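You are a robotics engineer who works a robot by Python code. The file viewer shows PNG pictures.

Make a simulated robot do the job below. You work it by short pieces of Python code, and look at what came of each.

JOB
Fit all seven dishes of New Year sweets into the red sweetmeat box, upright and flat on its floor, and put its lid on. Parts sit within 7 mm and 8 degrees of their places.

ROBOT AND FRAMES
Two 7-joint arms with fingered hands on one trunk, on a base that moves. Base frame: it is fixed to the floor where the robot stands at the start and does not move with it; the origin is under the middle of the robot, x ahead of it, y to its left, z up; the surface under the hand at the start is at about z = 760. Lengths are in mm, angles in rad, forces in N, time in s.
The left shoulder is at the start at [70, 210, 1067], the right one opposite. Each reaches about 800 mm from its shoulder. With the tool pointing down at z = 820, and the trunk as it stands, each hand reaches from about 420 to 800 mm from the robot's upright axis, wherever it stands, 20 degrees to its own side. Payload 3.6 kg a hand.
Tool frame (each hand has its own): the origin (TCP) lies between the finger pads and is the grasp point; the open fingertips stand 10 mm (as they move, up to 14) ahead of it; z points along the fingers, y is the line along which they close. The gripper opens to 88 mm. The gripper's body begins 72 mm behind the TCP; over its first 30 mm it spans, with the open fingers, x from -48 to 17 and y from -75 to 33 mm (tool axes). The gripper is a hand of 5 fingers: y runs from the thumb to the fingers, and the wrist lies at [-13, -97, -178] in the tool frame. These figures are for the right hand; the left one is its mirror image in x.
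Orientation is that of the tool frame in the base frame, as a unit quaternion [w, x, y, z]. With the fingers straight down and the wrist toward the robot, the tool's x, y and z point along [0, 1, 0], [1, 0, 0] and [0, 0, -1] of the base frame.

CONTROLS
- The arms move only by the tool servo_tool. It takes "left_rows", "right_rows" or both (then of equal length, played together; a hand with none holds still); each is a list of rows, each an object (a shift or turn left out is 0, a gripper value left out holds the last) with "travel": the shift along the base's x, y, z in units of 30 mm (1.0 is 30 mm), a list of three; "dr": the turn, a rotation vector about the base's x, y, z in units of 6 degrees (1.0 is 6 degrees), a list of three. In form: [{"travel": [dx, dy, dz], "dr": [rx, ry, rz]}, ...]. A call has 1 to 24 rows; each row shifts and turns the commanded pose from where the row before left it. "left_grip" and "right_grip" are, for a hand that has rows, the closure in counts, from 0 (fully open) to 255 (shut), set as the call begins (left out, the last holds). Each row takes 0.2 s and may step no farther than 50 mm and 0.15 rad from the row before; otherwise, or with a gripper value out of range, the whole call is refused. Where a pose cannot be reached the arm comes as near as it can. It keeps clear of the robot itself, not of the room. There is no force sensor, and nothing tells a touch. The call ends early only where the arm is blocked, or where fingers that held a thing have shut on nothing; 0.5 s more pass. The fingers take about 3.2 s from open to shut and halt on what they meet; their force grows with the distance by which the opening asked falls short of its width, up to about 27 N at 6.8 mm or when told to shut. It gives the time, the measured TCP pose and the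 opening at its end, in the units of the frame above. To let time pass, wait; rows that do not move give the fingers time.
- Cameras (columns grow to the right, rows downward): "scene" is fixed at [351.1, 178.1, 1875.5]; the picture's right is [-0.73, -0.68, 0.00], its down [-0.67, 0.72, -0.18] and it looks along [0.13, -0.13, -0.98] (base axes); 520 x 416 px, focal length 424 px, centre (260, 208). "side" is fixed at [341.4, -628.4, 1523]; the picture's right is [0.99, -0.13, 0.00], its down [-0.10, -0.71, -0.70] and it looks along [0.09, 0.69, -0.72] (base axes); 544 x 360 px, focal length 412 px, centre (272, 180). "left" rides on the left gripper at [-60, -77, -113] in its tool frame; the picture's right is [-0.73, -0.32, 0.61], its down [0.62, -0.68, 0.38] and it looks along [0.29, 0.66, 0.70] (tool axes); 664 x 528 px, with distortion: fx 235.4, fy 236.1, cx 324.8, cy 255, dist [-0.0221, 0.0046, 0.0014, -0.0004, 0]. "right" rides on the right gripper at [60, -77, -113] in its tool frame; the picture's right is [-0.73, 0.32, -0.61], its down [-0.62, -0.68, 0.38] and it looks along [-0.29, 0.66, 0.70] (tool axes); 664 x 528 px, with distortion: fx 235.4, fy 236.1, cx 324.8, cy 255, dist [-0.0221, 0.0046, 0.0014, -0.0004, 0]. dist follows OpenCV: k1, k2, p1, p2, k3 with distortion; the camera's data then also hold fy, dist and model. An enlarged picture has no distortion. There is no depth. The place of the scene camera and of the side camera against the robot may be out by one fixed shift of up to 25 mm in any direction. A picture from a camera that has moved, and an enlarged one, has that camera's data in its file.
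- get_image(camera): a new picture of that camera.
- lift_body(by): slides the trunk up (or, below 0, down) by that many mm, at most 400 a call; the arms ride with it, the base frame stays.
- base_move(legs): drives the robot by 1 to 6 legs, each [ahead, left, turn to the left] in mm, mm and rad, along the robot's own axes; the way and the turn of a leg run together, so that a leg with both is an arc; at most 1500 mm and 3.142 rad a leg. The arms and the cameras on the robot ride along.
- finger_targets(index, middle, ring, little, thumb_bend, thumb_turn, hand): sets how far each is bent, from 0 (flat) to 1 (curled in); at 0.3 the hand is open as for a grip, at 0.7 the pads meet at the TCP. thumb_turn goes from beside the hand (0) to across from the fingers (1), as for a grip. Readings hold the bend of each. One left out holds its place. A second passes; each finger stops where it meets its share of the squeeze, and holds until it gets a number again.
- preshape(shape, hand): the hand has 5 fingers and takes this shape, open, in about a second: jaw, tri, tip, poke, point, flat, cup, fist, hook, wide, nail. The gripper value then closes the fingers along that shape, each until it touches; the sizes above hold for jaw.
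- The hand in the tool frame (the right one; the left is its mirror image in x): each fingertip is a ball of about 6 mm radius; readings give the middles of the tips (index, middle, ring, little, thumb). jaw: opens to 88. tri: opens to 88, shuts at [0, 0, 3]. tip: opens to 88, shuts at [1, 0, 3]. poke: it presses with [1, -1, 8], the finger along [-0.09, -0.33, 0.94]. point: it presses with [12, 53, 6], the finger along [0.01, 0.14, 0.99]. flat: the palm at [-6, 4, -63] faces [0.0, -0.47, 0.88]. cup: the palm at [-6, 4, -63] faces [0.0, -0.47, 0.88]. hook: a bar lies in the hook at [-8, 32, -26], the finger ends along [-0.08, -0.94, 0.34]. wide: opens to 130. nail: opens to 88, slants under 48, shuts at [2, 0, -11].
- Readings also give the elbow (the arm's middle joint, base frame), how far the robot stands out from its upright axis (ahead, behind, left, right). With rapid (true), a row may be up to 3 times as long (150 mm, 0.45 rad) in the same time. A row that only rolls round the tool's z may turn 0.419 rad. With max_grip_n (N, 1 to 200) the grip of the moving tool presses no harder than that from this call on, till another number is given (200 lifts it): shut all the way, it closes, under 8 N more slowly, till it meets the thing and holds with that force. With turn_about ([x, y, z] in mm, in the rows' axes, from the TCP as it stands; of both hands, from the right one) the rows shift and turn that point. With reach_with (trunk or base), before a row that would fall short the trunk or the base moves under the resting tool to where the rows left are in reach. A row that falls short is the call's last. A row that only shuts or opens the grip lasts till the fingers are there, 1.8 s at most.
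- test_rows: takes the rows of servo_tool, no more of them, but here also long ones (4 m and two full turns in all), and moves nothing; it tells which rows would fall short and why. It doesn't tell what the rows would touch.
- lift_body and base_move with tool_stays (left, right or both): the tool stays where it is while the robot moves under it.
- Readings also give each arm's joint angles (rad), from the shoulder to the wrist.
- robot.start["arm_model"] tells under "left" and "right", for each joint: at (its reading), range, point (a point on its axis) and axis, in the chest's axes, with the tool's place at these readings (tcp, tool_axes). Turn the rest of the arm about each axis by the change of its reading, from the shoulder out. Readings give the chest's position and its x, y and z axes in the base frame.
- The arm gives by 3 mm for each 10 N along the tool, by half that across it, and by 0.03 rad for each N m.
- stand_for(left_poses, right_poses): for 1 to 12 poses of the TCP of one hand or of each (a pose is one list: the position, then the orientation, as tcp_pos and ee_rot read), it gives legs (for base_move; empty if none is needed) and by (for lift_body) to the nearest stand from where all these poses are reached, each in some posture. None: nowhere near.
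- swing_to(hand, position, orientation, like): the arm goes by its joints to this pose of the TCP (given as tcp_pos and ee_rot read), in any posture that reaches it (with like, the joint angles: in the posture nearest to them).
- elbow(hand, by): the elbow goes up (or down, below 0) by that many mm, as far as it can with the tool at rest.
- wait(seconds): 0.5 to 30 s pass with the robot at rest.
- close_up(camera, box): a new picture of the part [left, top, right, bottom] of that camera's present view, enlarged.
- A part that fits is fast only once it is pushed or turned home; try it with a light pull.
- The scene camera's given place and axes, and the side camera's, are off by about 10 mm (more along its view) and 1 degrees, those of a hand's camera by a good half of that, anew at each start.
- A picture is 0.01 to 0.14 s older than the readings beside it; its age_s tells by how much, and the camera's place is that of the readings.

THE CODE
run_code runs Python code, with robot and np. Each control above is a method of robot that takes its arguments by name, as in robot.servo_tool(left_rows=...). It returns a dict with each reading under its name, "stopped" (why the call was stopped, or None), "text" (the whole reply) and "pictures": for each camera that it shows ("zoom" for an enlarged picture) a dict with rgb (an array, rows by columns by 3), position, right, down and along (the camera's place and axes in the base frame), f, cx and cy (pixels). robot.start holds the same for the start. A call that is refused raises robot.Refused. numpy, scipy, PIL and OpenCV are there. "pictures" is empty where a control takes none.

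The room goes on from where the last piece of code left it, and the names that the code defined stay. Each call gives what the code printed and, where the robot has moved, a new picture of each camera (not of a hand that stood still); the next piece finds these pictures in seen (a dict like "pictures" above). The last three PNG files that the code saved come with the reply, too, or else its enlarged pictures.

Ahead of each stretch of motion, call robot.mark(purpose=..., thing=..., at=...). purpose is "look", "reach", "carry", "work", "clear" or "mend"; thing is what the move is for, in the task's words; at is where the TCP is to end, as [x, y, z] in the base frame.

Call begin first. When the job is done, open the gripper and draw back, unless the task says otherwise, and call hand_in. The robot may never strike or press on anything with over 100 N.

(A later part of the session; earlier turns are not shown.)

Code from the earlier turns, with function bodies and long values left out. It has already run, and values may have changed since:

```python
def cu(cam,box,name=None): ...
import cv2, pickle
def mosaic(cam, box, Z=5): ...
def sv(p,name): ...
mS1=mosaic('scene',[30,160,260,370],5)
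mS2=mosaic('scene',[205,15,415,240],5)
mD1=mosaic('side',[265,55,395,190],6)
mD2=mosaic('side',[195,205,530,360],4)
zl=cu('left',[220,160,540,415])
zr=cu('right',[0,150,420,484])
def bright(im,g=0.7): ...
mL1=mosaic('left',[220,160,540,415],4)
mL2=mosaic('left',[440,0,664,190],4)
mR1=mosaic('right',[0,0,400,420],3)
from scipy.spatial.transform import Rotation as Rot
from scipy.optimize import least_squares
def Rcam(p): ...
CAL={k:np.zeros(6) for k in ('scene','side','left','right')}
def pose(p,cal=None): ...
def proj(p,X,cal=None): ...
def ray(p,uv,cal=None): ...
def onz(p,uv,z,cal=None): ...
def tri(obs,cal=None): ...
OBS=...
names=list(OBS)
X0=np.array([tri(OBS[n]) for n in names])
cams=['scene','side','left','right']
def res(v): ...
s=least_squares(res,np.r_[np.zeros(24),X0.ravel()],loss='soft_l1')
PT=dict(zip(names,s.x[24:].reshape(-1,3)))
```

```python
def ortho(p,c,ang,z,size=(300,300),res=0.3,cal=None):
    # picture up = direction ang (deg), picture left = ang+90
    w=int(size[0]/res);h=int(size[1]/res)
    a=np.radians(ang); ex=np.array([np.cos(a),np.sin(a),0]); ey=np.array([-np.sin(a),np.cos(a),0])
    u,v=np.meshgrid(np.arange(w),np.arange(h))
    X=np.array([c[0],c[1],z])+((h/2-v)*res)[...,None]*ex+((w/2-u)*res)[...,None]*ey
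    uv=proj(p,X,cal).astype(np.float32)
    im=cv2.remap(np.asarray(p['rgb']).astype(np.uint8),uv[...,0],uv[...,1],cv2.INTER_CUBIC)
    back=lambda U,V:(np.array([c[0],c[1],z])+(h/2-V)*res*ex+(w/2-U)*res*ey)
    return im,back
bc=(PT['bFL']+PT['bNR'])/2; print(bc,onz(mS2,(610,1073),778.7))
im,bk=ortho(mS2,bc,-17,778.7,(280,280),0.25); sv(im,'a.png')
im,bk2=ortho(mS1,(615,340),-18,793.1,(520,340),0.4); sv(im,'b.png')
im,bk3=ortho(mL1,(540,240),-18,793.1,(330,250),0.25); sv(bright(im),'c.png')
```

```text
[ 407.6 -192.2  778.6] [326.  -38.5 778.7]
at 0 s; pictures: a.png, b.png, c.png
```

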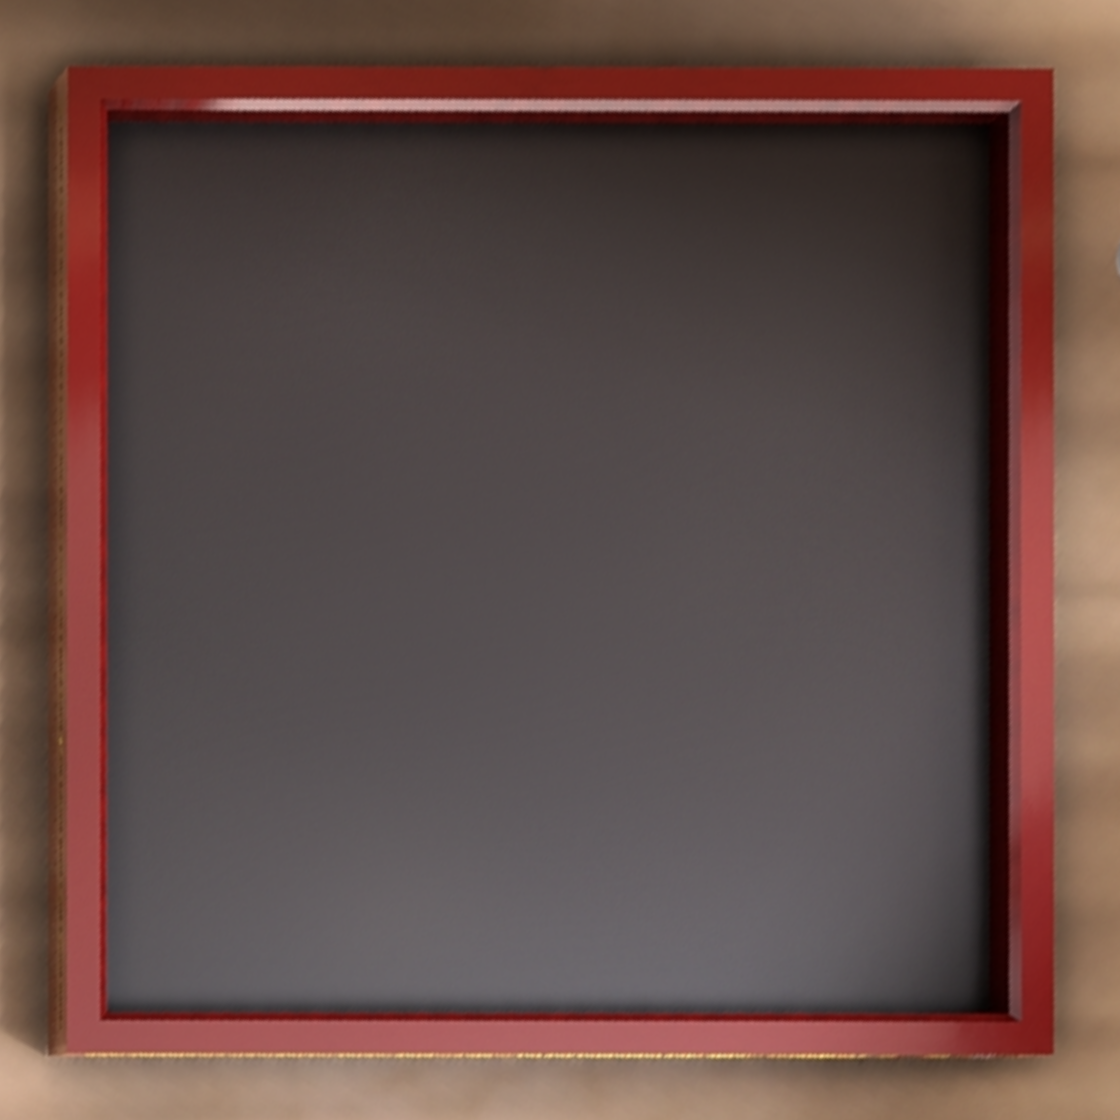

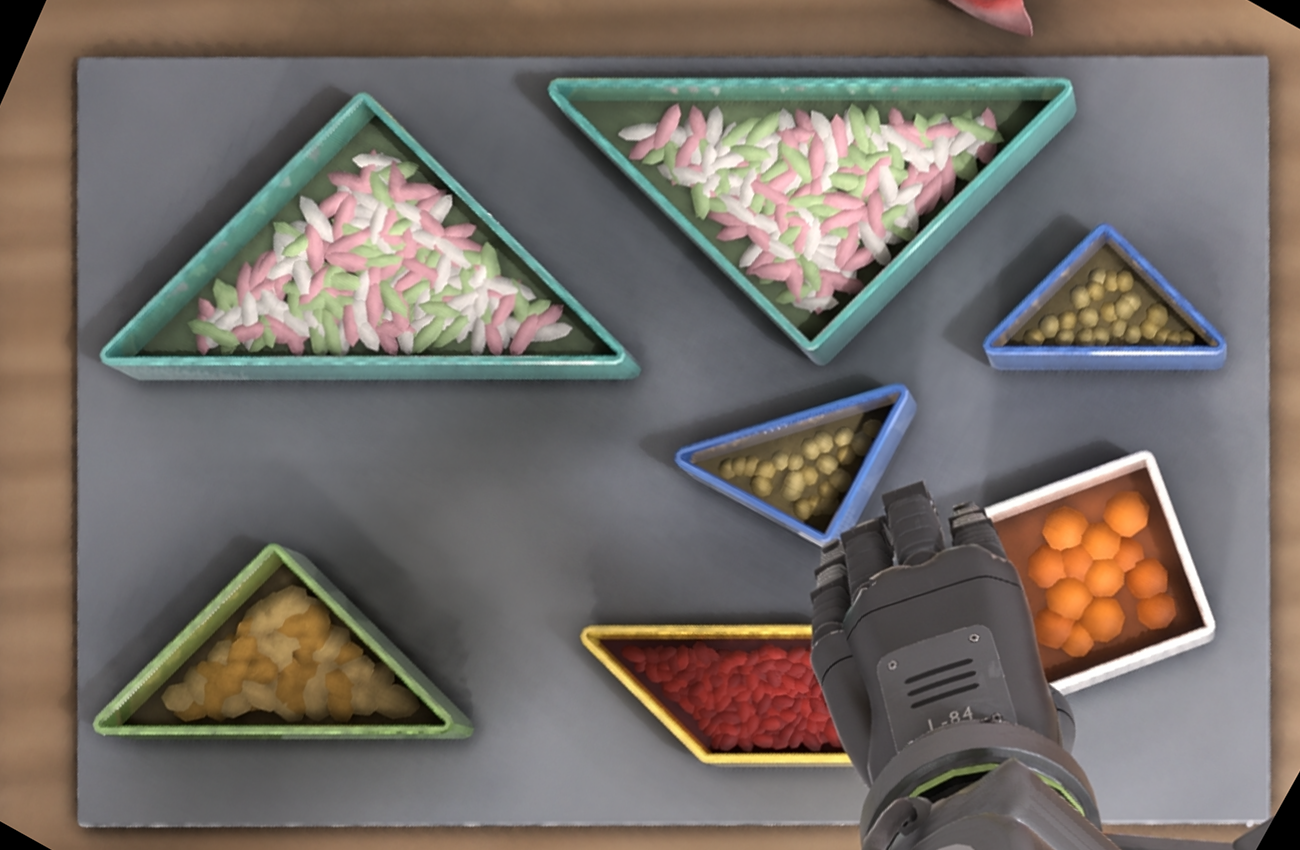

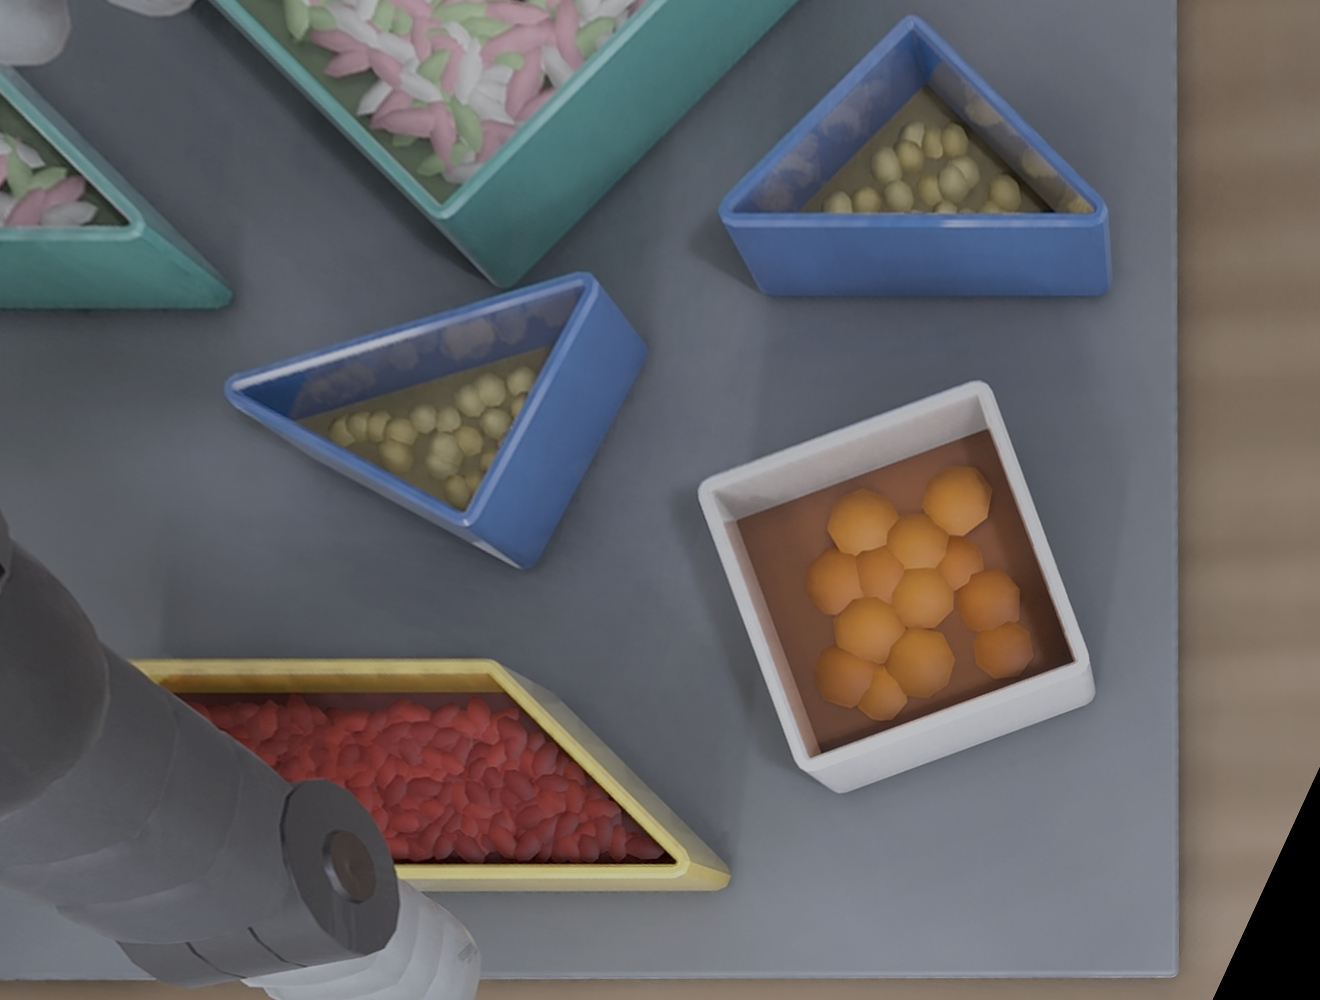

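```python
import time
from scipy.ndimage import map_coordinates, gaussian_filter1d
import copy
def inset(P,d):
    P=np.asarray(P,float);n=len(P);out=[]
    N=[];C=[]
    for i in range(n):
        e=P[(i+1)%n]-P[i];e/=np.linalg.norm(e);nn=np.array([e[1],-e[0]]);N.append(nn);C.append(nn@P[i]-d)
    for i in range(n): out.append(np.linalg.solve(np.array([N[i-1],N[i]]),[C[i-1],C[i]]))
    return np.array(out)
r2=np.sqrt(2)
# unit shapes (tangram side 4), CCW, centroid at origin, apex along +x
def ctr(P): P=np.array(P,float); return P-P.mean(0)
UNIT={'L':ctr([(0,2),(0,-2),(2,0)]),'M':ctr([(0,r2),(0,-r2),(r2,0)]),'S':ctr([(0,1),(0,-1),(1,0)]),
      'Q':ctr([(0,r2),(0,0),(r2,0),(r2,r2)]),'P':ctr([(0,0.5),(0,-1.5),(1,-0.5),(1,1.5)])}
G=dict(S=222.,g=1.2,H=33.5,t=3.0,r=0.8,bw=246.3,bh=24.,bi=225.,bd=15.,bc=2.5,lw=246.5,lh=25.,mw=315.,ml=489.)
DISH=['L1','L2','M','S1','S2','Q','P']
def poly(n,G):
    if n in DISH: return inset(UNIT[n[0]]*G['S']/4,G['g'])
    a,b={'box':(G['bw'],G['bw']),'lid':(G['lw'],G['lw']),'mat':(G['mw'],G['ml'])}[n]
    return np.array([(-a,b),(-a,-b),(a,-b),(a,b)])/2
def height(n,G): return G['H'] if n in DISH else {'box':G['bh'],'lid':G['lh'],'mat':4.}[n]
# pose: x,y,z(top),yaw deg,tilt x,tilt y (deg, base axes)
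def TR(o): return np.array(o[:3]),(Rot.from_rotvec(np.radians([o[4],o[5],0]))*Rot.from_euler('z',o[3],degrees=True)).as_matrix()
def edges(n,G):
    # list of (A,B,outward normal,kind,radius,side vector)
    P=poly(n,G);H=height(n,G);E=[];k=len(P)
    r=G['r'] if n in DISH else (1.0 if n=='mat' else 0.)
    def add(Q,z,kind,r,sn,sz):
        for i in range(k):
            a,b=Q[i],Q[(i+1)%k];e=(b-a)/np.linalg.norm(b-a);nn=np.array([e[1],-e[0],0])
            E.append((np.r_[a,z],np.r_[b,z],nn,kind,r,sn*nn+np.array([0,0,sz])))
    add(inset(P,r),-r,'back',r,1,1)
    if n!='mat': add(inset(P,r),-H+r,'front',r,1,-1)
    if n in DISH: add(inset(P,G['t']-r),-r,'front',r,-1,1)
    if n=='box':
        add(inset(P,(G['bw']-G['bi'])/2),-G['bc'],'front',0,-1,1)
        add(inset(P,(G['bw']-G['bi'])/2),-G['bd'],'back',0,-1,1)
    return E
def epoints(p,n,o,G,idx,s,cal=None):
    E=edges(n,G);t,R=TR(o);c,_=pose(p,cal)
    A=np.array([e[0] for e in E])[idx];B=np.array([e[1] for e in E])[idx];r=np.array([e[4] for e in E])[idx];sd=np.array([e[5] for e in E])[idx]@R.T
    X=(A+(B-A)*s[:,None])@R.T+t;d=(B-A)@R.T;d/=np.linalg.norm(d,axis=1,keepdims=True)
    m=np.cross(d,X-c);m/=np.linalg.norm(m,axis=1,keepdims=True);m*=np.sign((m*sd).sum(1))[:,None]
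    return X+m*r[:,None],d,m
def hit(c,X,n,o,G,grow=1.5):
    t,R=TR(o);c=(c-t)@R;X=(X-t)@R;P=poly(n,G);H=height(n,G)
    def pr(P):
        lo=np.zeros(len(X));hi=1-1.0/np.linalg.norm(X-c,axis=1);D=X-c
        pl=[(np.array([0,0,1.]),0.),(np.array([0,0,-1.]),H)]
        for i in range(len(P)):
            e=P[(i+1)%len(P)]-P[i];e=e/np.linalg.norm(e);nn=np.array([e[1],-e[0],0]);pl.append((nn,nn[:2]@P[i]+grow))
        for nn,dd in pl:
            den=D@nn;den=np.where(abs(den)<1e-9,1e-9,den);tt=(dd-c@nn)/den
            lo=np.where(den<0,np.maximum(lo,tt),lo);hi=np.where(den>0,np.minimum(hi,tt),hi)
        return lo<hi
    if n=='box':
        Q=inset(P,(G['bw']-G['bi'])/2)
        return np.any([pr(np.array([P[i],P[(i+1)%4],Q[(i+1)%4],Q[i]])) for i in range(4)],0)
    return pr(P)
def find(p,n,O,G,rng=2.5,step=4.,thr=6,cal=None):
    o=O[n];E=edges(n,G);t,R=TR(o);c,_=pose(p,cal);idx=[];ss=[]
    for i,(A,B,nn,kind,r,sd) in enumerate(E):
        v=c-(R@(A+B)/2+t);fr=(R@nn)@v/np.linalg.norm(v)
        if (kind=='back' and fr>-0.01) or (kind=='front' and fr<0.01): continue
        L=np.linalg.norm(B-A);st=step if n in DISH else step*2.5
        for s in np.arange(7,L-7,st): idx.append(i);ss.append(s/L)
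    if not idx: return None
    idx=np.array(idx);ss=np.array(ss)
    X,d,m=epoints(p,n,o,G,idx,ss,cal)
    ok=((X-c)@pose(p,cal)[1][:,2])>20
    for k in O:
        if k!=n and k!='mat': ok&=~hit(c,X,k,O[k],G,0.7)
    uv=proj(p,X,cal);h,w=p['rgb'].shape[:2]
    ok&=(uv[:,0]>12)&(uv[:,0]<w-12)&(uv[:,1]>12)&(uv[:,1]<h-12)
    if 'mask' in p: ok&=p['mask'][np.clip(uv[:,1].astype(int),0,h-1),np.clip(uv[:,0].astype(int),0,w-1)]==0
    if ok.sum()==0: return None
    idx,ss,X,d,m,uv=idx[ok],ss[ok],X[ok],d[ok],m[ok],uv[ok]
    tg=proj(p,X+d,cal)-uv;tl=np.linalg.norm(tg,axis=1);tg/=tl[:,None];nm=np.c_[tg[:,1],-tg[:,0]]
    sc=((proj(p,X+m,cal)-uv)*nm).sum(1);nm*=np.sign(sc)[:,None];sc=abs(sc) # px per mm
    if 'fl' not in p: p['fl']=np.asarray(p['rgb']).astype(np.float32)
    Rg=int(np.ceil(rng*sc.max()))+4;offs=np.arange(-Rg,Rg+.01,0.5)
    prof=0
    for a in np.linspace(-1.5,1.5,7):
        q=(uv[:,None,:]+offs[None,:,None]*nm[:,None,:]+(a*tl[:,None]*tg)[:,None,:]).astype(np.float32)
        prof=prof+cv2.remap(p['fl'],q[...,0],q[...,1],cv2.INTER_LINEAR)/7
    gr=np.linalg.norm(gaussian_filter1d(prof,1.6,axis=1,order=1),axis=2)*2
    wgt=np.exp(-0.5*(offs[None,:]/(sc[:,None]*rng*0.6))**2)*(abs(offs[None,:])<=sc[:,None]*rng+0.5)
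    pk=np.zeros_like(gr,bool);pk[:,1:-1]=(gr[:,1:-1]>=gr[:,:-2])&(gr[:,1:-1]>gr[:,2:])
    score=np.minimum(gr,45)*wgt*pk;j=score.argmax(1);j=np.clip(j,1,len(offs)-2);ii=np.arange(len(j))
    a,b,cc=gr[ii,j-1],gr[ii,j],gr[ii,j+1];off=offs[j]+0.25*(a-cc)/np.minimum(a-2*b+cc,-1e-6)
    ok=(b>thr)&(score[ii,j]>0)
    if ok.sum()==0: return None
    return dict(p=p,n=n,idx=idx[ok],s=ss[ok],uv=(uv+off[:,None]*nm)[ok],nm=nm[ok],sc=sc[ok])
def eres(m,o,G,cal=None):
    X,_,_=epoints(m['p'],m['n'],o,G,m['idx'],m['s'],cal)
    return ((m['uv']-proj(m['p'],X,cal))*m['nm']).sum(1)/m['sc']
def draw(p,O,names=None,ms=(),g=1.0):
    im=bright(p['rgb'],g).copy();c,Rc=pose(p)
    for n in (names or O):
        E=edges(n,G);t,R=TR(O[n])
        for i,(A,B,nn,kind,r,sd) in enumerate(E):
            fr=(R@nn)@(c-(R@(A+B)/2+t))
            if (kind=='back' and fr>0) or (kind=='front' and fr<0): continue
            X,_,_=epoints(p,n,O[n],G,np.array([i,i]),np.array([0,1.]))
            if ((X-c)@Rc[:,2]).min()<10: continue
            uv=(proj(p,X)*16).astype(int);cv2.line(im,tuple(map(int,uv[0])),tuple(map(int,uv[1])),(255,0,255),1,cv2.LINE_AA,4)
    for m in ms:
        if m['p'] is p:
            r=eres(m,O[m['n']],G)
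            for u,rr in zip(m['uv'],r): cv2.circle(im,(int(u[0]*16),int(u[1]*16)),24,(0,255,0) if abs(rr)<0.5 else (255,255,0),-1,cv2.LINE_AA,4)
    return im
def tri_init(a,b,c,n):
    mid=(PT[a]+PT[c])/2;d=PT[b]-mid;e=PT[c]-PT[a];nn=np.array([e[1],-e[0]]);nn*=np.sign(nn@d[:2])
    cc=mid+d/3*0.97
    return np.array([cc[0],cc[1],793.1,np.degrees(np.arctan2(nn[1],nn[0])),0,0])
O={n:tri_init(n+'a',n+'b',n+'c',n) for n in ['L1','L2','M','S1','S2']}
O['Q']=np.r_[bk3(894,574),-18+19.8,0,0]
O['P']=np.r_[(PT['Pa']+bk3(684,870))/2,-18,0,0]
O['box']=np.r_[bc[:2],778.7,-17.1,0,0]
O['lid']=np.r_[710.3,-259.4,778.8,-15.9,0,0]
O['mat']=np.r_[np.mean([PT[k] for k in('mFR','mFL','mNL','mNR')],0),-17.9,0,0]
# fix half-pixel convention in existing mosaics
for p in (mS1,mS2,mD1,mD2,mL1,mL2,mR1): p['cx']-=0.5;p['cy']-=0.5
_m0=mosaic
def mosaic(cam,box,Z=5):
    p=_m0(cam,[int(b) for b in box],Z);p['cx']-=0.5;p['cy']-=0.5;return p
def setmask(p,*polys):
    p['mask']=np.zeros(p['rgb'].shape[:2],np.uint8)
    for q in polys: cv2.fillPoly(p['mask'],[np.array(q,np.int32)],255)
setmask(mS1,[(725,515),(770,430),(835,425),(985,535),(1035,595),(1150,540),(1150,1050),(820,1050),(855,700),(745,580)])
setmask(mS2,[(630,360),(680,270),(1050,220),(1050,500),(920,610),(815,530),(650,400)])
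setmask(mD1,[(0,265),(110,265),(200,400),(255,450),(335,615),(500,680),(600,810),(0,810)],[(115,0),(212,0),(205,120),(160,120)])
setmask(mD2,[(0,0),(280,0),(100,375),(95,425),(0,540)])
setmask(mL1,[(0,185),(120,205),(380,335),(330,430),(200,480),(320,670),(500,790),(585,890),(585,990),(380,950),(0,750)])
setmask(mR1,[(1200,615),(995,725),(1040,790),(1110,850),(1010,1000),(830,1140),(850,1220),(1200,1090)])
def bundle(pics,O,G,gkeys,rngs=(3,2,1.2),calcams=cams,extra=None,verbose=True):
    global CAL
    ns=list(O)
    def unpack(v):
        cal=dict(CAL);k=0
        for c in calcams: cal[c]=v[k:k+6];k+=6
        g=dict(G)
        for q in gkeys: g[q]=v[k];k+=1
        zt=v[k];zm=v[k+1];k+=2
        oo={}
        for n in ns:
            z={'box':zt+g['bh'],'lid':zt+g['lh'],'mat':zm}.get(n,zm+g['H'])
            oo[n]=np.array([v[k],v[k+1],z,v[k+2],0,0]);k+=3
        return cal,g,oo
    for rng in rngs:
        ms=[m for p in pics for n in ns for m in [find(p,n,O,G,rng)] if m]
        v0=np.r_[np.concatenate([CAL[c] for c in calcams]) if calcams else [],[G[q] for q in gkeys],O['box'][2]-G['bh'],O['mat'][2],np.concatenate([O[n][[0,1,3]] for n in ns])]
        def f(v):
            cal,g,oo=unpack(v)
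            r=np.concatenate([eres(m,oo[m['n']],g,cal) for m in ms])/0.25
            r=np.sign(r)*np.sqrt(np.log1p(r*r))*0.4
            pr=[]
            for k in calcams:
                s=(18,1) if k in('scene','side') else (4,0.4)
                pr+=list(cal[k][:3]/s[0])+list(cal[k][3:]/s[1])
            if extra: pr+=list(extra(cal))
            return np.r_[r,pr]
        s=least_squares(f,v0,max_nfev=12,x_scale='jac')
        cal,g,oo=unpack(s.x);CAL.update(cal);G.update(g);O.update(oo)
        r=np.concatenate([eres(m,O[m['n']],G) for m in ms])
        if verbose: print(rng,len(r),'median',np.round(np.median(abs(r)),3))
    return ms
t0=time.time()
PICS=[mS1,mS2,mD1,mD2,mL1,mL2,mR1]
ms=bundle(PICS,O,G,['S','g','H','t','bw','bh','bi','bd','lw','lh','mw','ml'])
print(time.time()-t0)
print({k:round(float(v),2) for k,v in G.items()})
for n in O: print(n,O[n])
for k in cams: print(k,np.round(CAL[k],2).tolist())
sv(draw(mS1,O,ms=ms),'a.png');sv(draw(mL1,O,ms=ms,g=0.7),'b.png');sv(draw(mR1,O,ms=ms),'c.png')
```

```text
3 2936 median 0.1
2 2841 median 0.078
1.2 2722 median 0.073
44.442232608795166
{'S': 224.52, 'g': 0.73, 'H': 30.84, 't': 3.36, 'r': 0.8, 'bw': 244.84, 'bh': 27.1, 'bi': 226.04, 'bd': 16.55, 'bc': 2.5, 'lw': 246.6, 'lh': 25.35, 'mw': -1042.64, 'ml': 3333.03}
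L1 [691.1 247.5 794.1 162.    0.    0. ]
L2 [707.3 430.2 794.1 -17.9   0.    0. ]
M [567.5 512.7 794.1 -17.9   0.    0. ]
S1 [601.5 153.  794.1 -18.    0.    0. ]
S2 [582.3 286.5 794.1 178.8   0.    0. ]
Q [502.9 194.  794.1   2.1   0.    0. ]
P [496.7 326.5 794.1 -17.9   0.    0. ]
box [ 406.7 -191.   780.5  -17.2    0.     0. ]
lid [ 709.1 -259.   778.8  -15.8    0.     0. ]
mat [1695.8 1467.6  763.3  -18.1    0.     0. ]
scene [-4.52, -0.6, 0.63, -0.38, -0.17, 0.37]
side [-9.69, 6.49, -0.08, -0.25, 0.02, 0.44]
left [-0.68, -0.39, -1.6, -0.08, 0.19, -0.38]
right [-0.77, -0.19, 1.51, -0.3, 0.18, -0.18]
at 0 s; pictures: a.png, b.png, c.png
```

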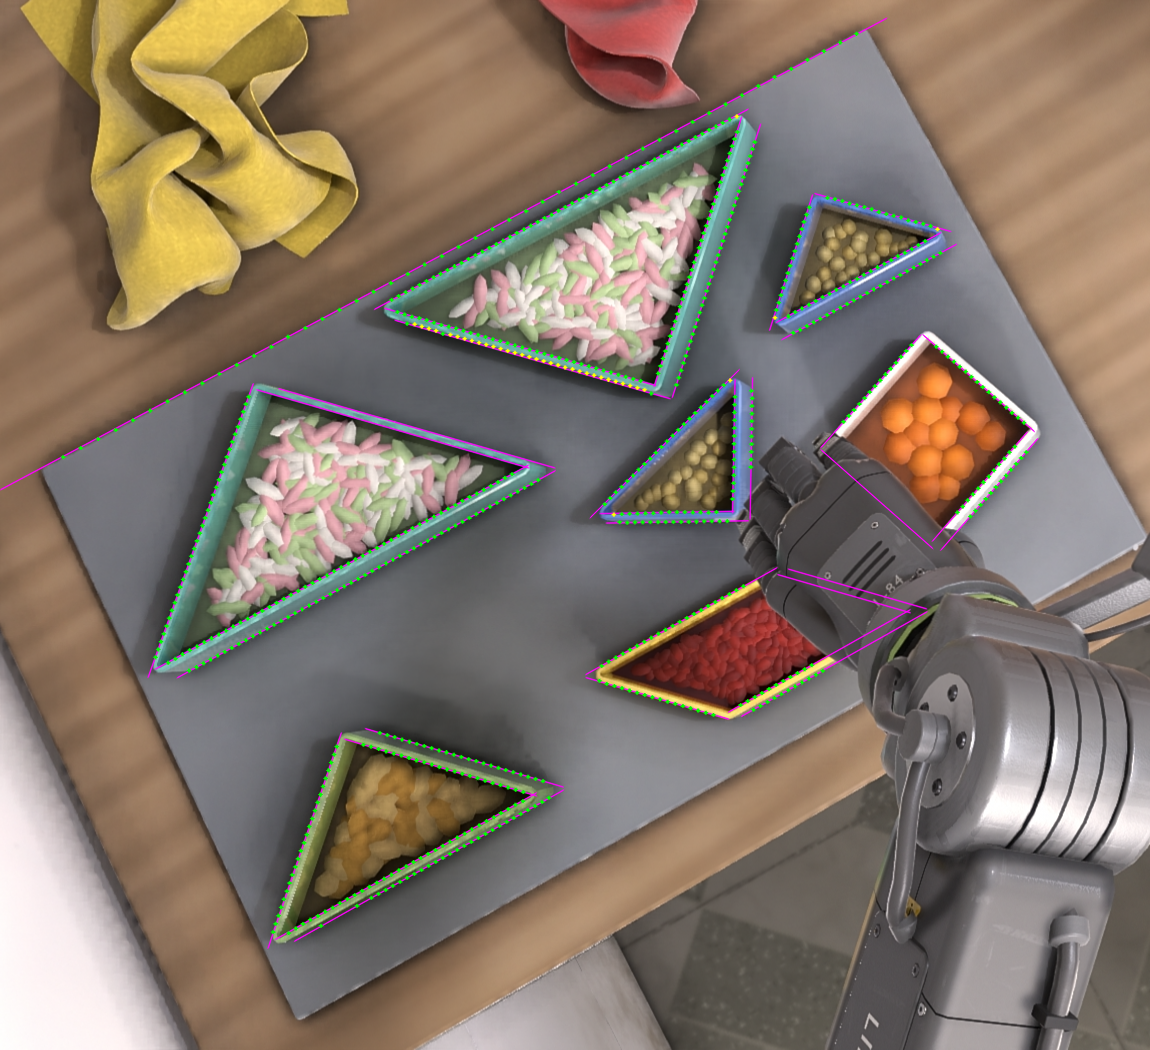

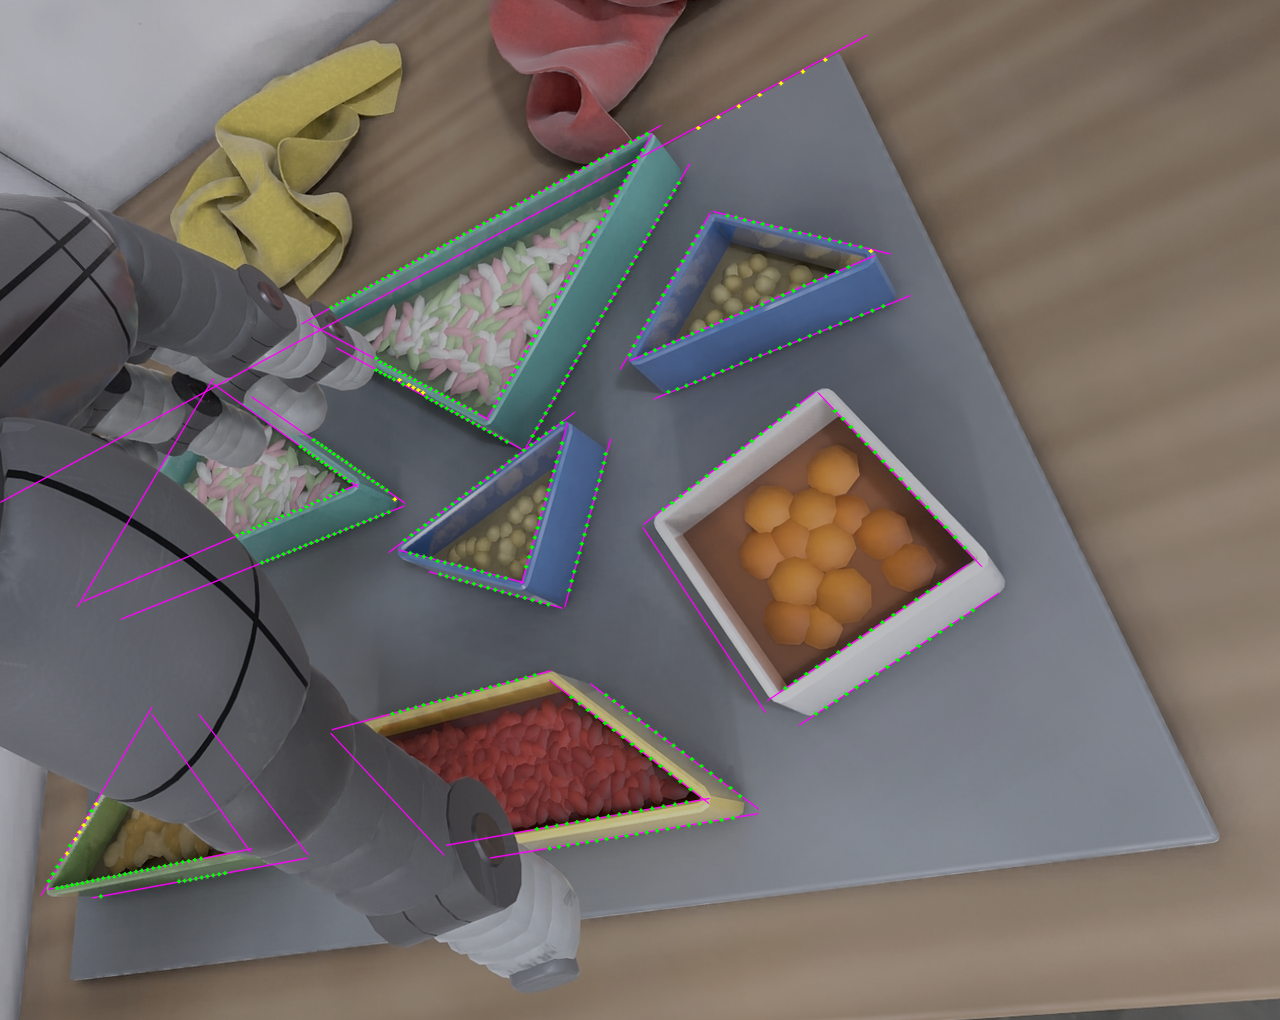

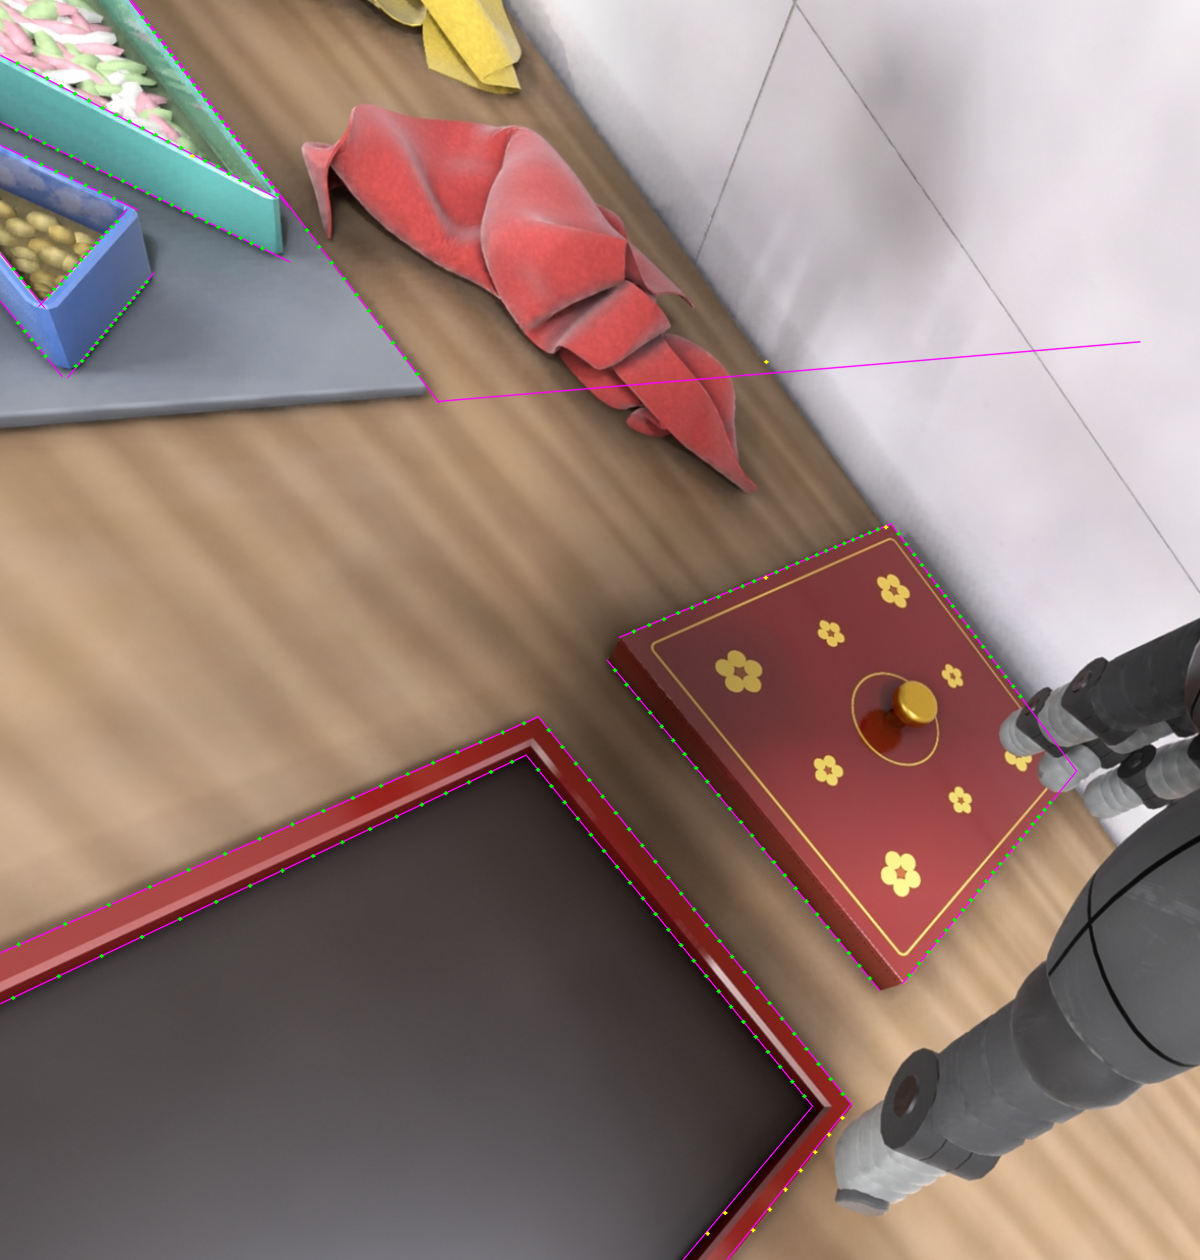

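```python
CAL.update(scene=np.array([-8.03, -6.7, -1.65, -0.65, 0.0, 0.3]),side=np.array([-6.16, 3.36, -3.64, -0.39, -0.16, 0.59]),left=np.array([-0.02, -0.48, -1.4, -0.05, 0.04, -0.38]),right=np.array([-1.31, -0.3, 0.92, -0.26, 0.31, -0.2]))
G.update(S=222.,g=1.2,H=33.,t=3.2,r=0.8,bw=246.3,bh=25.,bi=225.,bd=15.,bc=2.5,lw=246.5,lh=25.,mw=315.,ml=489.)
O={n:tri_init(n+'a',n+'b',n+'c',n) for n in ['L1','L2','M','S1','S2']}
O['Q']=np.r_[503.2,190,793.1,2.2,0,0]
O['P']=np.r_[496.7,326.5,793.1,-17.9,0,0]
O['box']=np.r_[bc[:2],778.7,-17.1,0,0]
O['lid']=np.r_[710.3,-259.4,778.8,-15.9,0,0]
# look at raw per-edge offsets
for n in O:
    for p,pn in zip(PICS,['S1','S2','D1','D2','L1','L2','R1']):
        m=find(p,n,O,G,4)
        if m:
            r=eres(m,O[n],G)
            print(n,pn,[(int(i),int((m['idx']==i).sum()),round(float(np.median(r[m['idx']==i])),2),round(float(np.std(r[m['idx']==i])),2)) for i in np.unique(m['idx'])])
sv(draw(mL1,O,g=0.7)[150:900,350:1100],'b.png')
```

```text
L1 S1 [(0, 50, 1.5, 0.37), (4, 35, 0.2, 0.24), (5, 35, 0.1, 0.08), (7, 33, -0.76, 0.09), (8, 33, -0.22, 0.14)]
L1 D1 [(0, 50, 1.41, 0.08), (1, 35, 1.35, 0.15), (5, 35, -1.24, 0.08), (8, 33, -0.97, 0.73)]
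L1 L1 [(0, 47, 1.55, 0.13), (4, 29, -0.2, 0.57), (5, 35, -1.36, 0.57), (7, 20, -0.92, 0.35), (8, 33, 0.03, 1.67)]
L1 R1 [(0, 25, 1.03, 0.09), (5, 21, -1.51, 0.04), (8, 18, 0.12, 1.02)]
L2 S1 [(2, 35, 1.61, 0.29), (3, 50, 0.7, 0.03), (4, 35, 0.51, 0.2), (6, 48, -0.69, 0.1), (7, 33, -0.41, 0.07)]
L2 D1 [(2, 35, 0.56, 0.35), (4, 35, -1.43, 0.55), (7, 33, -0.07, 1.35)]
L2 L1 [(3, 24, -0.66, 0.06), (4, 21, 0.24, 0.83), (6, 19, -0.19, 0.71), (7, 12, -0.18, 0.03)]
M S1 [(2, 23, 1.11, 0.13), (3, 34, -0.51, 0.75), (4, 23, -0.21, 0.06), (6, 32, -1.25, 0.1), (7, 22, -0.07, 0.1)]
M D1 [(0, 24, -0.51, 1.0), (2, 14, 0.97, 0.86), (4, 23, -1.89, 0.9), (7, 22, 0.84, 0.94)]
M L1 [(2, 11, -1.03, 0.74), (3, 23, -3.53, 2.13), (6, 26, -1.05, 0.17)]
S1 S1 [(1, 15, 0.16, 0.25), (2, 15, 0.65, 0.15), (3, 22, 0.92, 0.17), (6, 20, -1.08, 0.21)]
S1 S2 [(1, 7, 0.06, 0.15), (3, 8, 1.13, 0.07), (6, 5, -1.38, 0.09)]
S1 D1 [(2, 15, 1.14, 0.64), (4, 6, -0.31, 0.19), (7, 14, 1.05, 1.05)]
S1 L1 [(1, 15, -0.04, 0.09), (2, 15, 0.81, 0.17), (3, 21, -0.2, 0.22), (6, 20, -0.74, 0.18)]
S1 R1 [(2, 7, 0.68, 0.04), (3, 6, 1.62, 0.05), (4, 15, -1.59, 0.12), (6, 3, -1.77, 0.02), (7, 14, 0.97, 0.16)]
S2 S1 [(0, 22, 1.94, 0.53), (4, 14, -0.2, 0.2), (5, 9, -0.08, 0.11), (7, 14, 0.26, 0.19), (8, 14, -0.12, 0.21)]
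S2 D1 [(0, 22, 1.28, 1.41), (1, 15, 0.51, 0.2), (5, 12, -1.98, 0.13), (8, 14, 0.65, 0.75)]
S2 L1 [(0, 22, 0.53, 0.97), (4, 15, -0.4, 0.22), (5, 15, -1.42, 0.15), (7, 14, 0.27, 0.21), (8, 14, 0.13, 0.64)]
Q S1 [(1, 16, 1.08, 0.02), (2, 15, 1.85, 0.06), (4, 14, 0.32, 0.02), (8, 13, -0.06, 0.06)]
Q S2 [(1, 10, 1.07, 0.01), (2, 6, 1.83, 0.07)]
Q L1 [(1, 16, 0.72, 0.03), (2, 16, 1.57, 0.03), (3, 16, 1.47, 0.01), (4, 16, -0.34, 0.03), (8, 15, 0.01, 0.03)]
P S1 [(2, 20, 1.58, 0.05), (3, 15, 1.2, 0.02), (4, 11, -1.27, 0.01), (8, 11, 0.04, 0.04)]
P D1 [(3, 8, 0.44, 0.56), (6, 8, -3.5, 2.35), (10, 14, -0.63, 0.35)]
P L1 [(2, 18, 1.5, 0.04), (4, 18, -0.03, 0.02), (5, 15, 0.7, 0.53), (8, 14, 0.08, 0.02), (9, 14, -0.78, 0.01)]
box S2 [(1, 22, 0.19, 0.12), (2, 23, -0.25, 0.08), (4, 24, -0.21, 0.57), (7, 24, -1.77, 0.89), (8, 22, -2.91, 0.57), (11, 22, -0.28, 0.04), (13, 18, -0.72, 0.85), (14, 22, -2.92, 0.55)]
box D2 [(2, 24, -0.82, 0.05), (3, 19, 1.58, 0.13), (5, 24, -1.19, 0.14), (9, 22, -0.21, 0.13), (12, 1, -2.76, 0.0), (14, 22, -0.28, 0.07), (15, 19, -2.29, 0.14)]
box L2 [(2, 3, -0.25, 0.02), (11, 3, -0.66, 0.01)]
box R1 [(1, 7, 0.19, 0.03), (2, 24, -0.83, 0.11), (3, 17, 0.97, 0.08), (13, 3, 1.36, 0.07), (14, 22, 0.22, 1.98), (15, 17, -1.47, 0.04)]
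lid S2 [(1, 22, -0.69, 0.28), (2, 24, -0.38, 0.62), (4, 23, 0.52, 0.12), (7, 14, -1.2, 0.97)]
lid D2 [(2, 24, 0.35, 0.29), (3, 24, -0.14, 0.13), (4, 24, 0.48, 0.19), (5, 22, 0.75, 0.04)]
lid L2 [(2, 7, -0.21, 0.14), (4, 10, 1.19, 0.03), (7, 22, 0.74, 0.42)]
lid R1 [(1, 20, 0.11, 0.17), (2, 17, 0.18, 0.07), (3, 24, 0.28, 0.29), (4, 24, 0.85, 0.22)]
at 0 s; pictures: b.png
```

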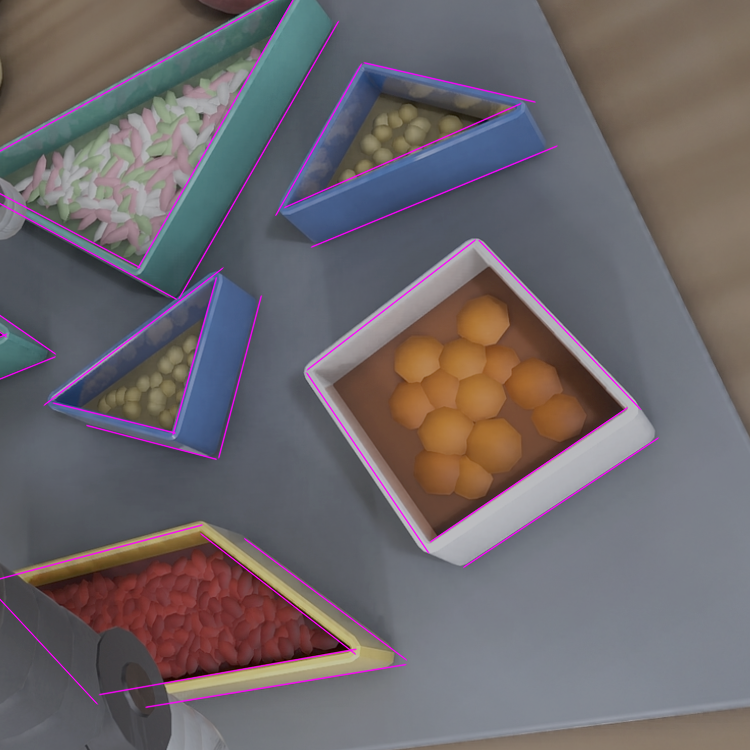

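```python
G.update(S=224.5,g=0.73,H=31.,t=3.36,rb=1.0)
_e0=edges
def edges(n,G):
    P=poly(n,G);H=height(n,G);E=[];k=len(P)
    r=G['r'] if n in DISH else 0.; rb=G['rb'] if n in DISH else 0.
    def add(Q,z,kind,r,sn,sz):
        for i in range(k):
            a,b=Q[i],Q[(i+1)%k];e=(b-a)/np.linalg.norm(b-a);nn=np.array([e[1],-e[0],0])
            E.append((np.r_[a,z],np.r_[b,z],nn,kind,r,sn*nn+np.array([0,0,sz])))
    add(inset(P,r),-r,'back',r,1,1)
    add(inset(P,rb),-H+rb,'front',rb,1,-1)
    if n in DISH: add(inset(P,G['t']-r),-r,'front',r,-1,1)
    if n=='box':
        add(inset(P,(G['bw']-G['bi'])/2),-G['bc'],'front',0,-1,1)
        add(inset(P,(G['bw']-G['bi'])/2),-G['bd'],'back',0,-1,1)
    return E
anch=[n for n in OBS if n[0] in 'fm']+['bFL','bFR']
def extra(cal):
    r=[];Z={}
    for n in anch:
        x=tri(OBS[n],cal);Z.setdefault(n[0],[]).append(x[2])
        for p,uv in OBS[n]: r+=list((proj(p,x,cal)-uv+0.5)/(1 if n[0]=='f' else 2))
    for z in Z.values(): r+=list((np.array(z)-np.mean(z))/0.4)
    return r
def bundle(pics,O,G,gkeys,rngs=(2.5,1.5,1.0),calcams=cams,extra=None,ns=None):
    ns=ns or list(O)
    def unpack(v):
        cal=dict(CAL);k=0
        for c in calcams: cal[c]=v[k:k+6];k+=6
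        g=dict(G)
        for q in gkeys: g[q]=v[k];k+=1
        zs=v[k:k+3];k+=3
        oo={}
        for n in ns:
            oo[n]=np.array([v[k],v[k+1],{'box':zs[0],'lid':zs[1]}.get(n,zs[2]),v[k+2],0,0]);k+=3
        return cal,g,oo
    for rng in rngs:
        ms=[m for p in pics for n in ns for m in [find(p,n,O,G,rng)] if m]
        v0=np.r_[np.concatenate([CAL[c] for c in calcams]) if calcams else [],[G[q] for q in gkeys],O['box'][2],O['lid'][2],O['L1'][2],np.concatenate([O[n][[0,1,3]] for n in ns])]
        w=[None]
        def f(v):
            cal,g,oo=unpack(v)
            r=np.concatenate([eres(m,oo[m['n']],g,cal) for m in ms])
            if w[0] is None: return r
            pr=[]
            for k in calcams:
                s=(18,1) if k in('scene','side') else (4,0.4)
                pr+=list(cal[k][:3]/s[0])+list(cal[k][3:]/s[1])
            if extra: pr+=list(extra(cal))
            return np.r_[r,pr,(v-v0)/20]
        w[0]=1;r0=f(v0);J=np.array([(f(v0+1e-3*e)-r0)/1e-3 for e in np.eye(len(v0))]).T
        N=sum(len(m['s']) for m in ms);dv=np.zeros(len(v0))
        for sg in (1,1,.6,.4,.3,.25,.2,.2):
            r=r0+J@dv;W=np.ones(len(r));W[:N]=1.3/np.sqrt(1+(r[:N]/sg)**2)
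            dv=np.linalg.lstsq(J*W[:,None],-r0*W,rcond=None)[0]
        cal,g,oo=unpack(v0+dv);CAL.update(cal);G.update(g);O.update(oo)
        print(rng,N,'median',np.round(np.median(abs(r[:N])),3))
    return ms
ms=bundle(PICS,O,G,['S','g','H','t','r','rb'],extra=extra,ns=DISH)
print({k:round(float(v),2) for k,v in G.items()})
for n in O: print(n,O[n])
for k in cams: print(k,np.round(CAL[k],2).tolist())
for n in anch+['bNR','knob','lNLb']: print(n,tri(OBS[n]))
a=cu('left',[590,70,664,170]);b=cu('right',[230,330,310,400]);c=cu('right',[140,215,230,290]);d=cu('side',[300,310,385,360])
sv(np.hstack([bright(a['rgb'],0.55),bright(b['rgb'],0.7)]),'a.png')
e=cu('right',[0,50,110,135])
sv(np.hstack([bright(c['rgb'],0.7),bright(e['rgb'],0.9)]),'b.png');sv(cv2.resize(bright(d['rgb'],0.8),None,fx=2,fy=2),'c.png')
```

```text
2.5 2029 median 0.093
1.5 1941 median 0.07
1.0 1977 median 0.067
{'S': 224.88, 'g': 0.69, 'H': 31.57, 't': 3.48, 'r': 1.18, 'bw': 246.3, 'bh': 25.0, 'bi': 225.0, 'bd': 15.0, 'bc': 2.5, 'lw': 246.5, 'lh': 25.0, 'mw': 315.0, 'ml': 489.0, 'rb': 1.79}
L1 [691.8 247.3 794.2 162.1   0.    0. ]
L2 [707.9 430.  794.2 -17.9   0.    0. ]
M [568.  512.7 794.2 -17.9   0.    0. ]
S1 [602.  152.8 794.2 -17.9   0.    0. ]
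S2 [582.9 286.3 794.2 178.8   0.    0. ]
Q [503.5 189.8 794.2   2.1   0.    0. ]
P [497.1 326.2 794.2 -17.8   0.    0. ]
box [ 407.6 -192.2  778.7  -17.1    0.     0. ]
lid [ 710.3 -259.4  778.8  -15.9    0.     0. ]
scene [-5.47, -1.99, -0.35, -0.42, -0.12, 0.36]
side [-8.66, 4.23, -2.59, -0.37, -0.02, 0.49]
left [-0.27, -0.73, -1.62, -0.06, 0.13, -0.4]
right [-1.28, -0.35, 1.31, -0.25, 0.33, -0.21]
fFL [ 804.7 -206.9  779.5]
fFR [ 762.  -354.3  779.7]
fNL [ 657.3 -164.6  779.4]
fNR [ 615.  -312.6  779.2]
fF [ 778.7 -279.1  779.6]
fL [ 728.9 -191.1  780.1]
fR [ 690.7 -328.4  779.2]
fN [ 641.1 -240.1  779.6]
mFR [688.5  56.  759.2]
mFL [838.9 521.  760.4]
mNL [538.4 617.7 760. ]
mNR [387.9 153.6 776. ]
bFL [ 560.5 -110.2  779. ]
bFR [ 487.9 -345.2  779.5]
bNR [ 253.9 -274.4  775.6]
knob [ 709.7 -259.6  805.7]
lNLb [ 625.  -108.   754.1]
at 0 s; pictures: a.png, b.png, c.png
```

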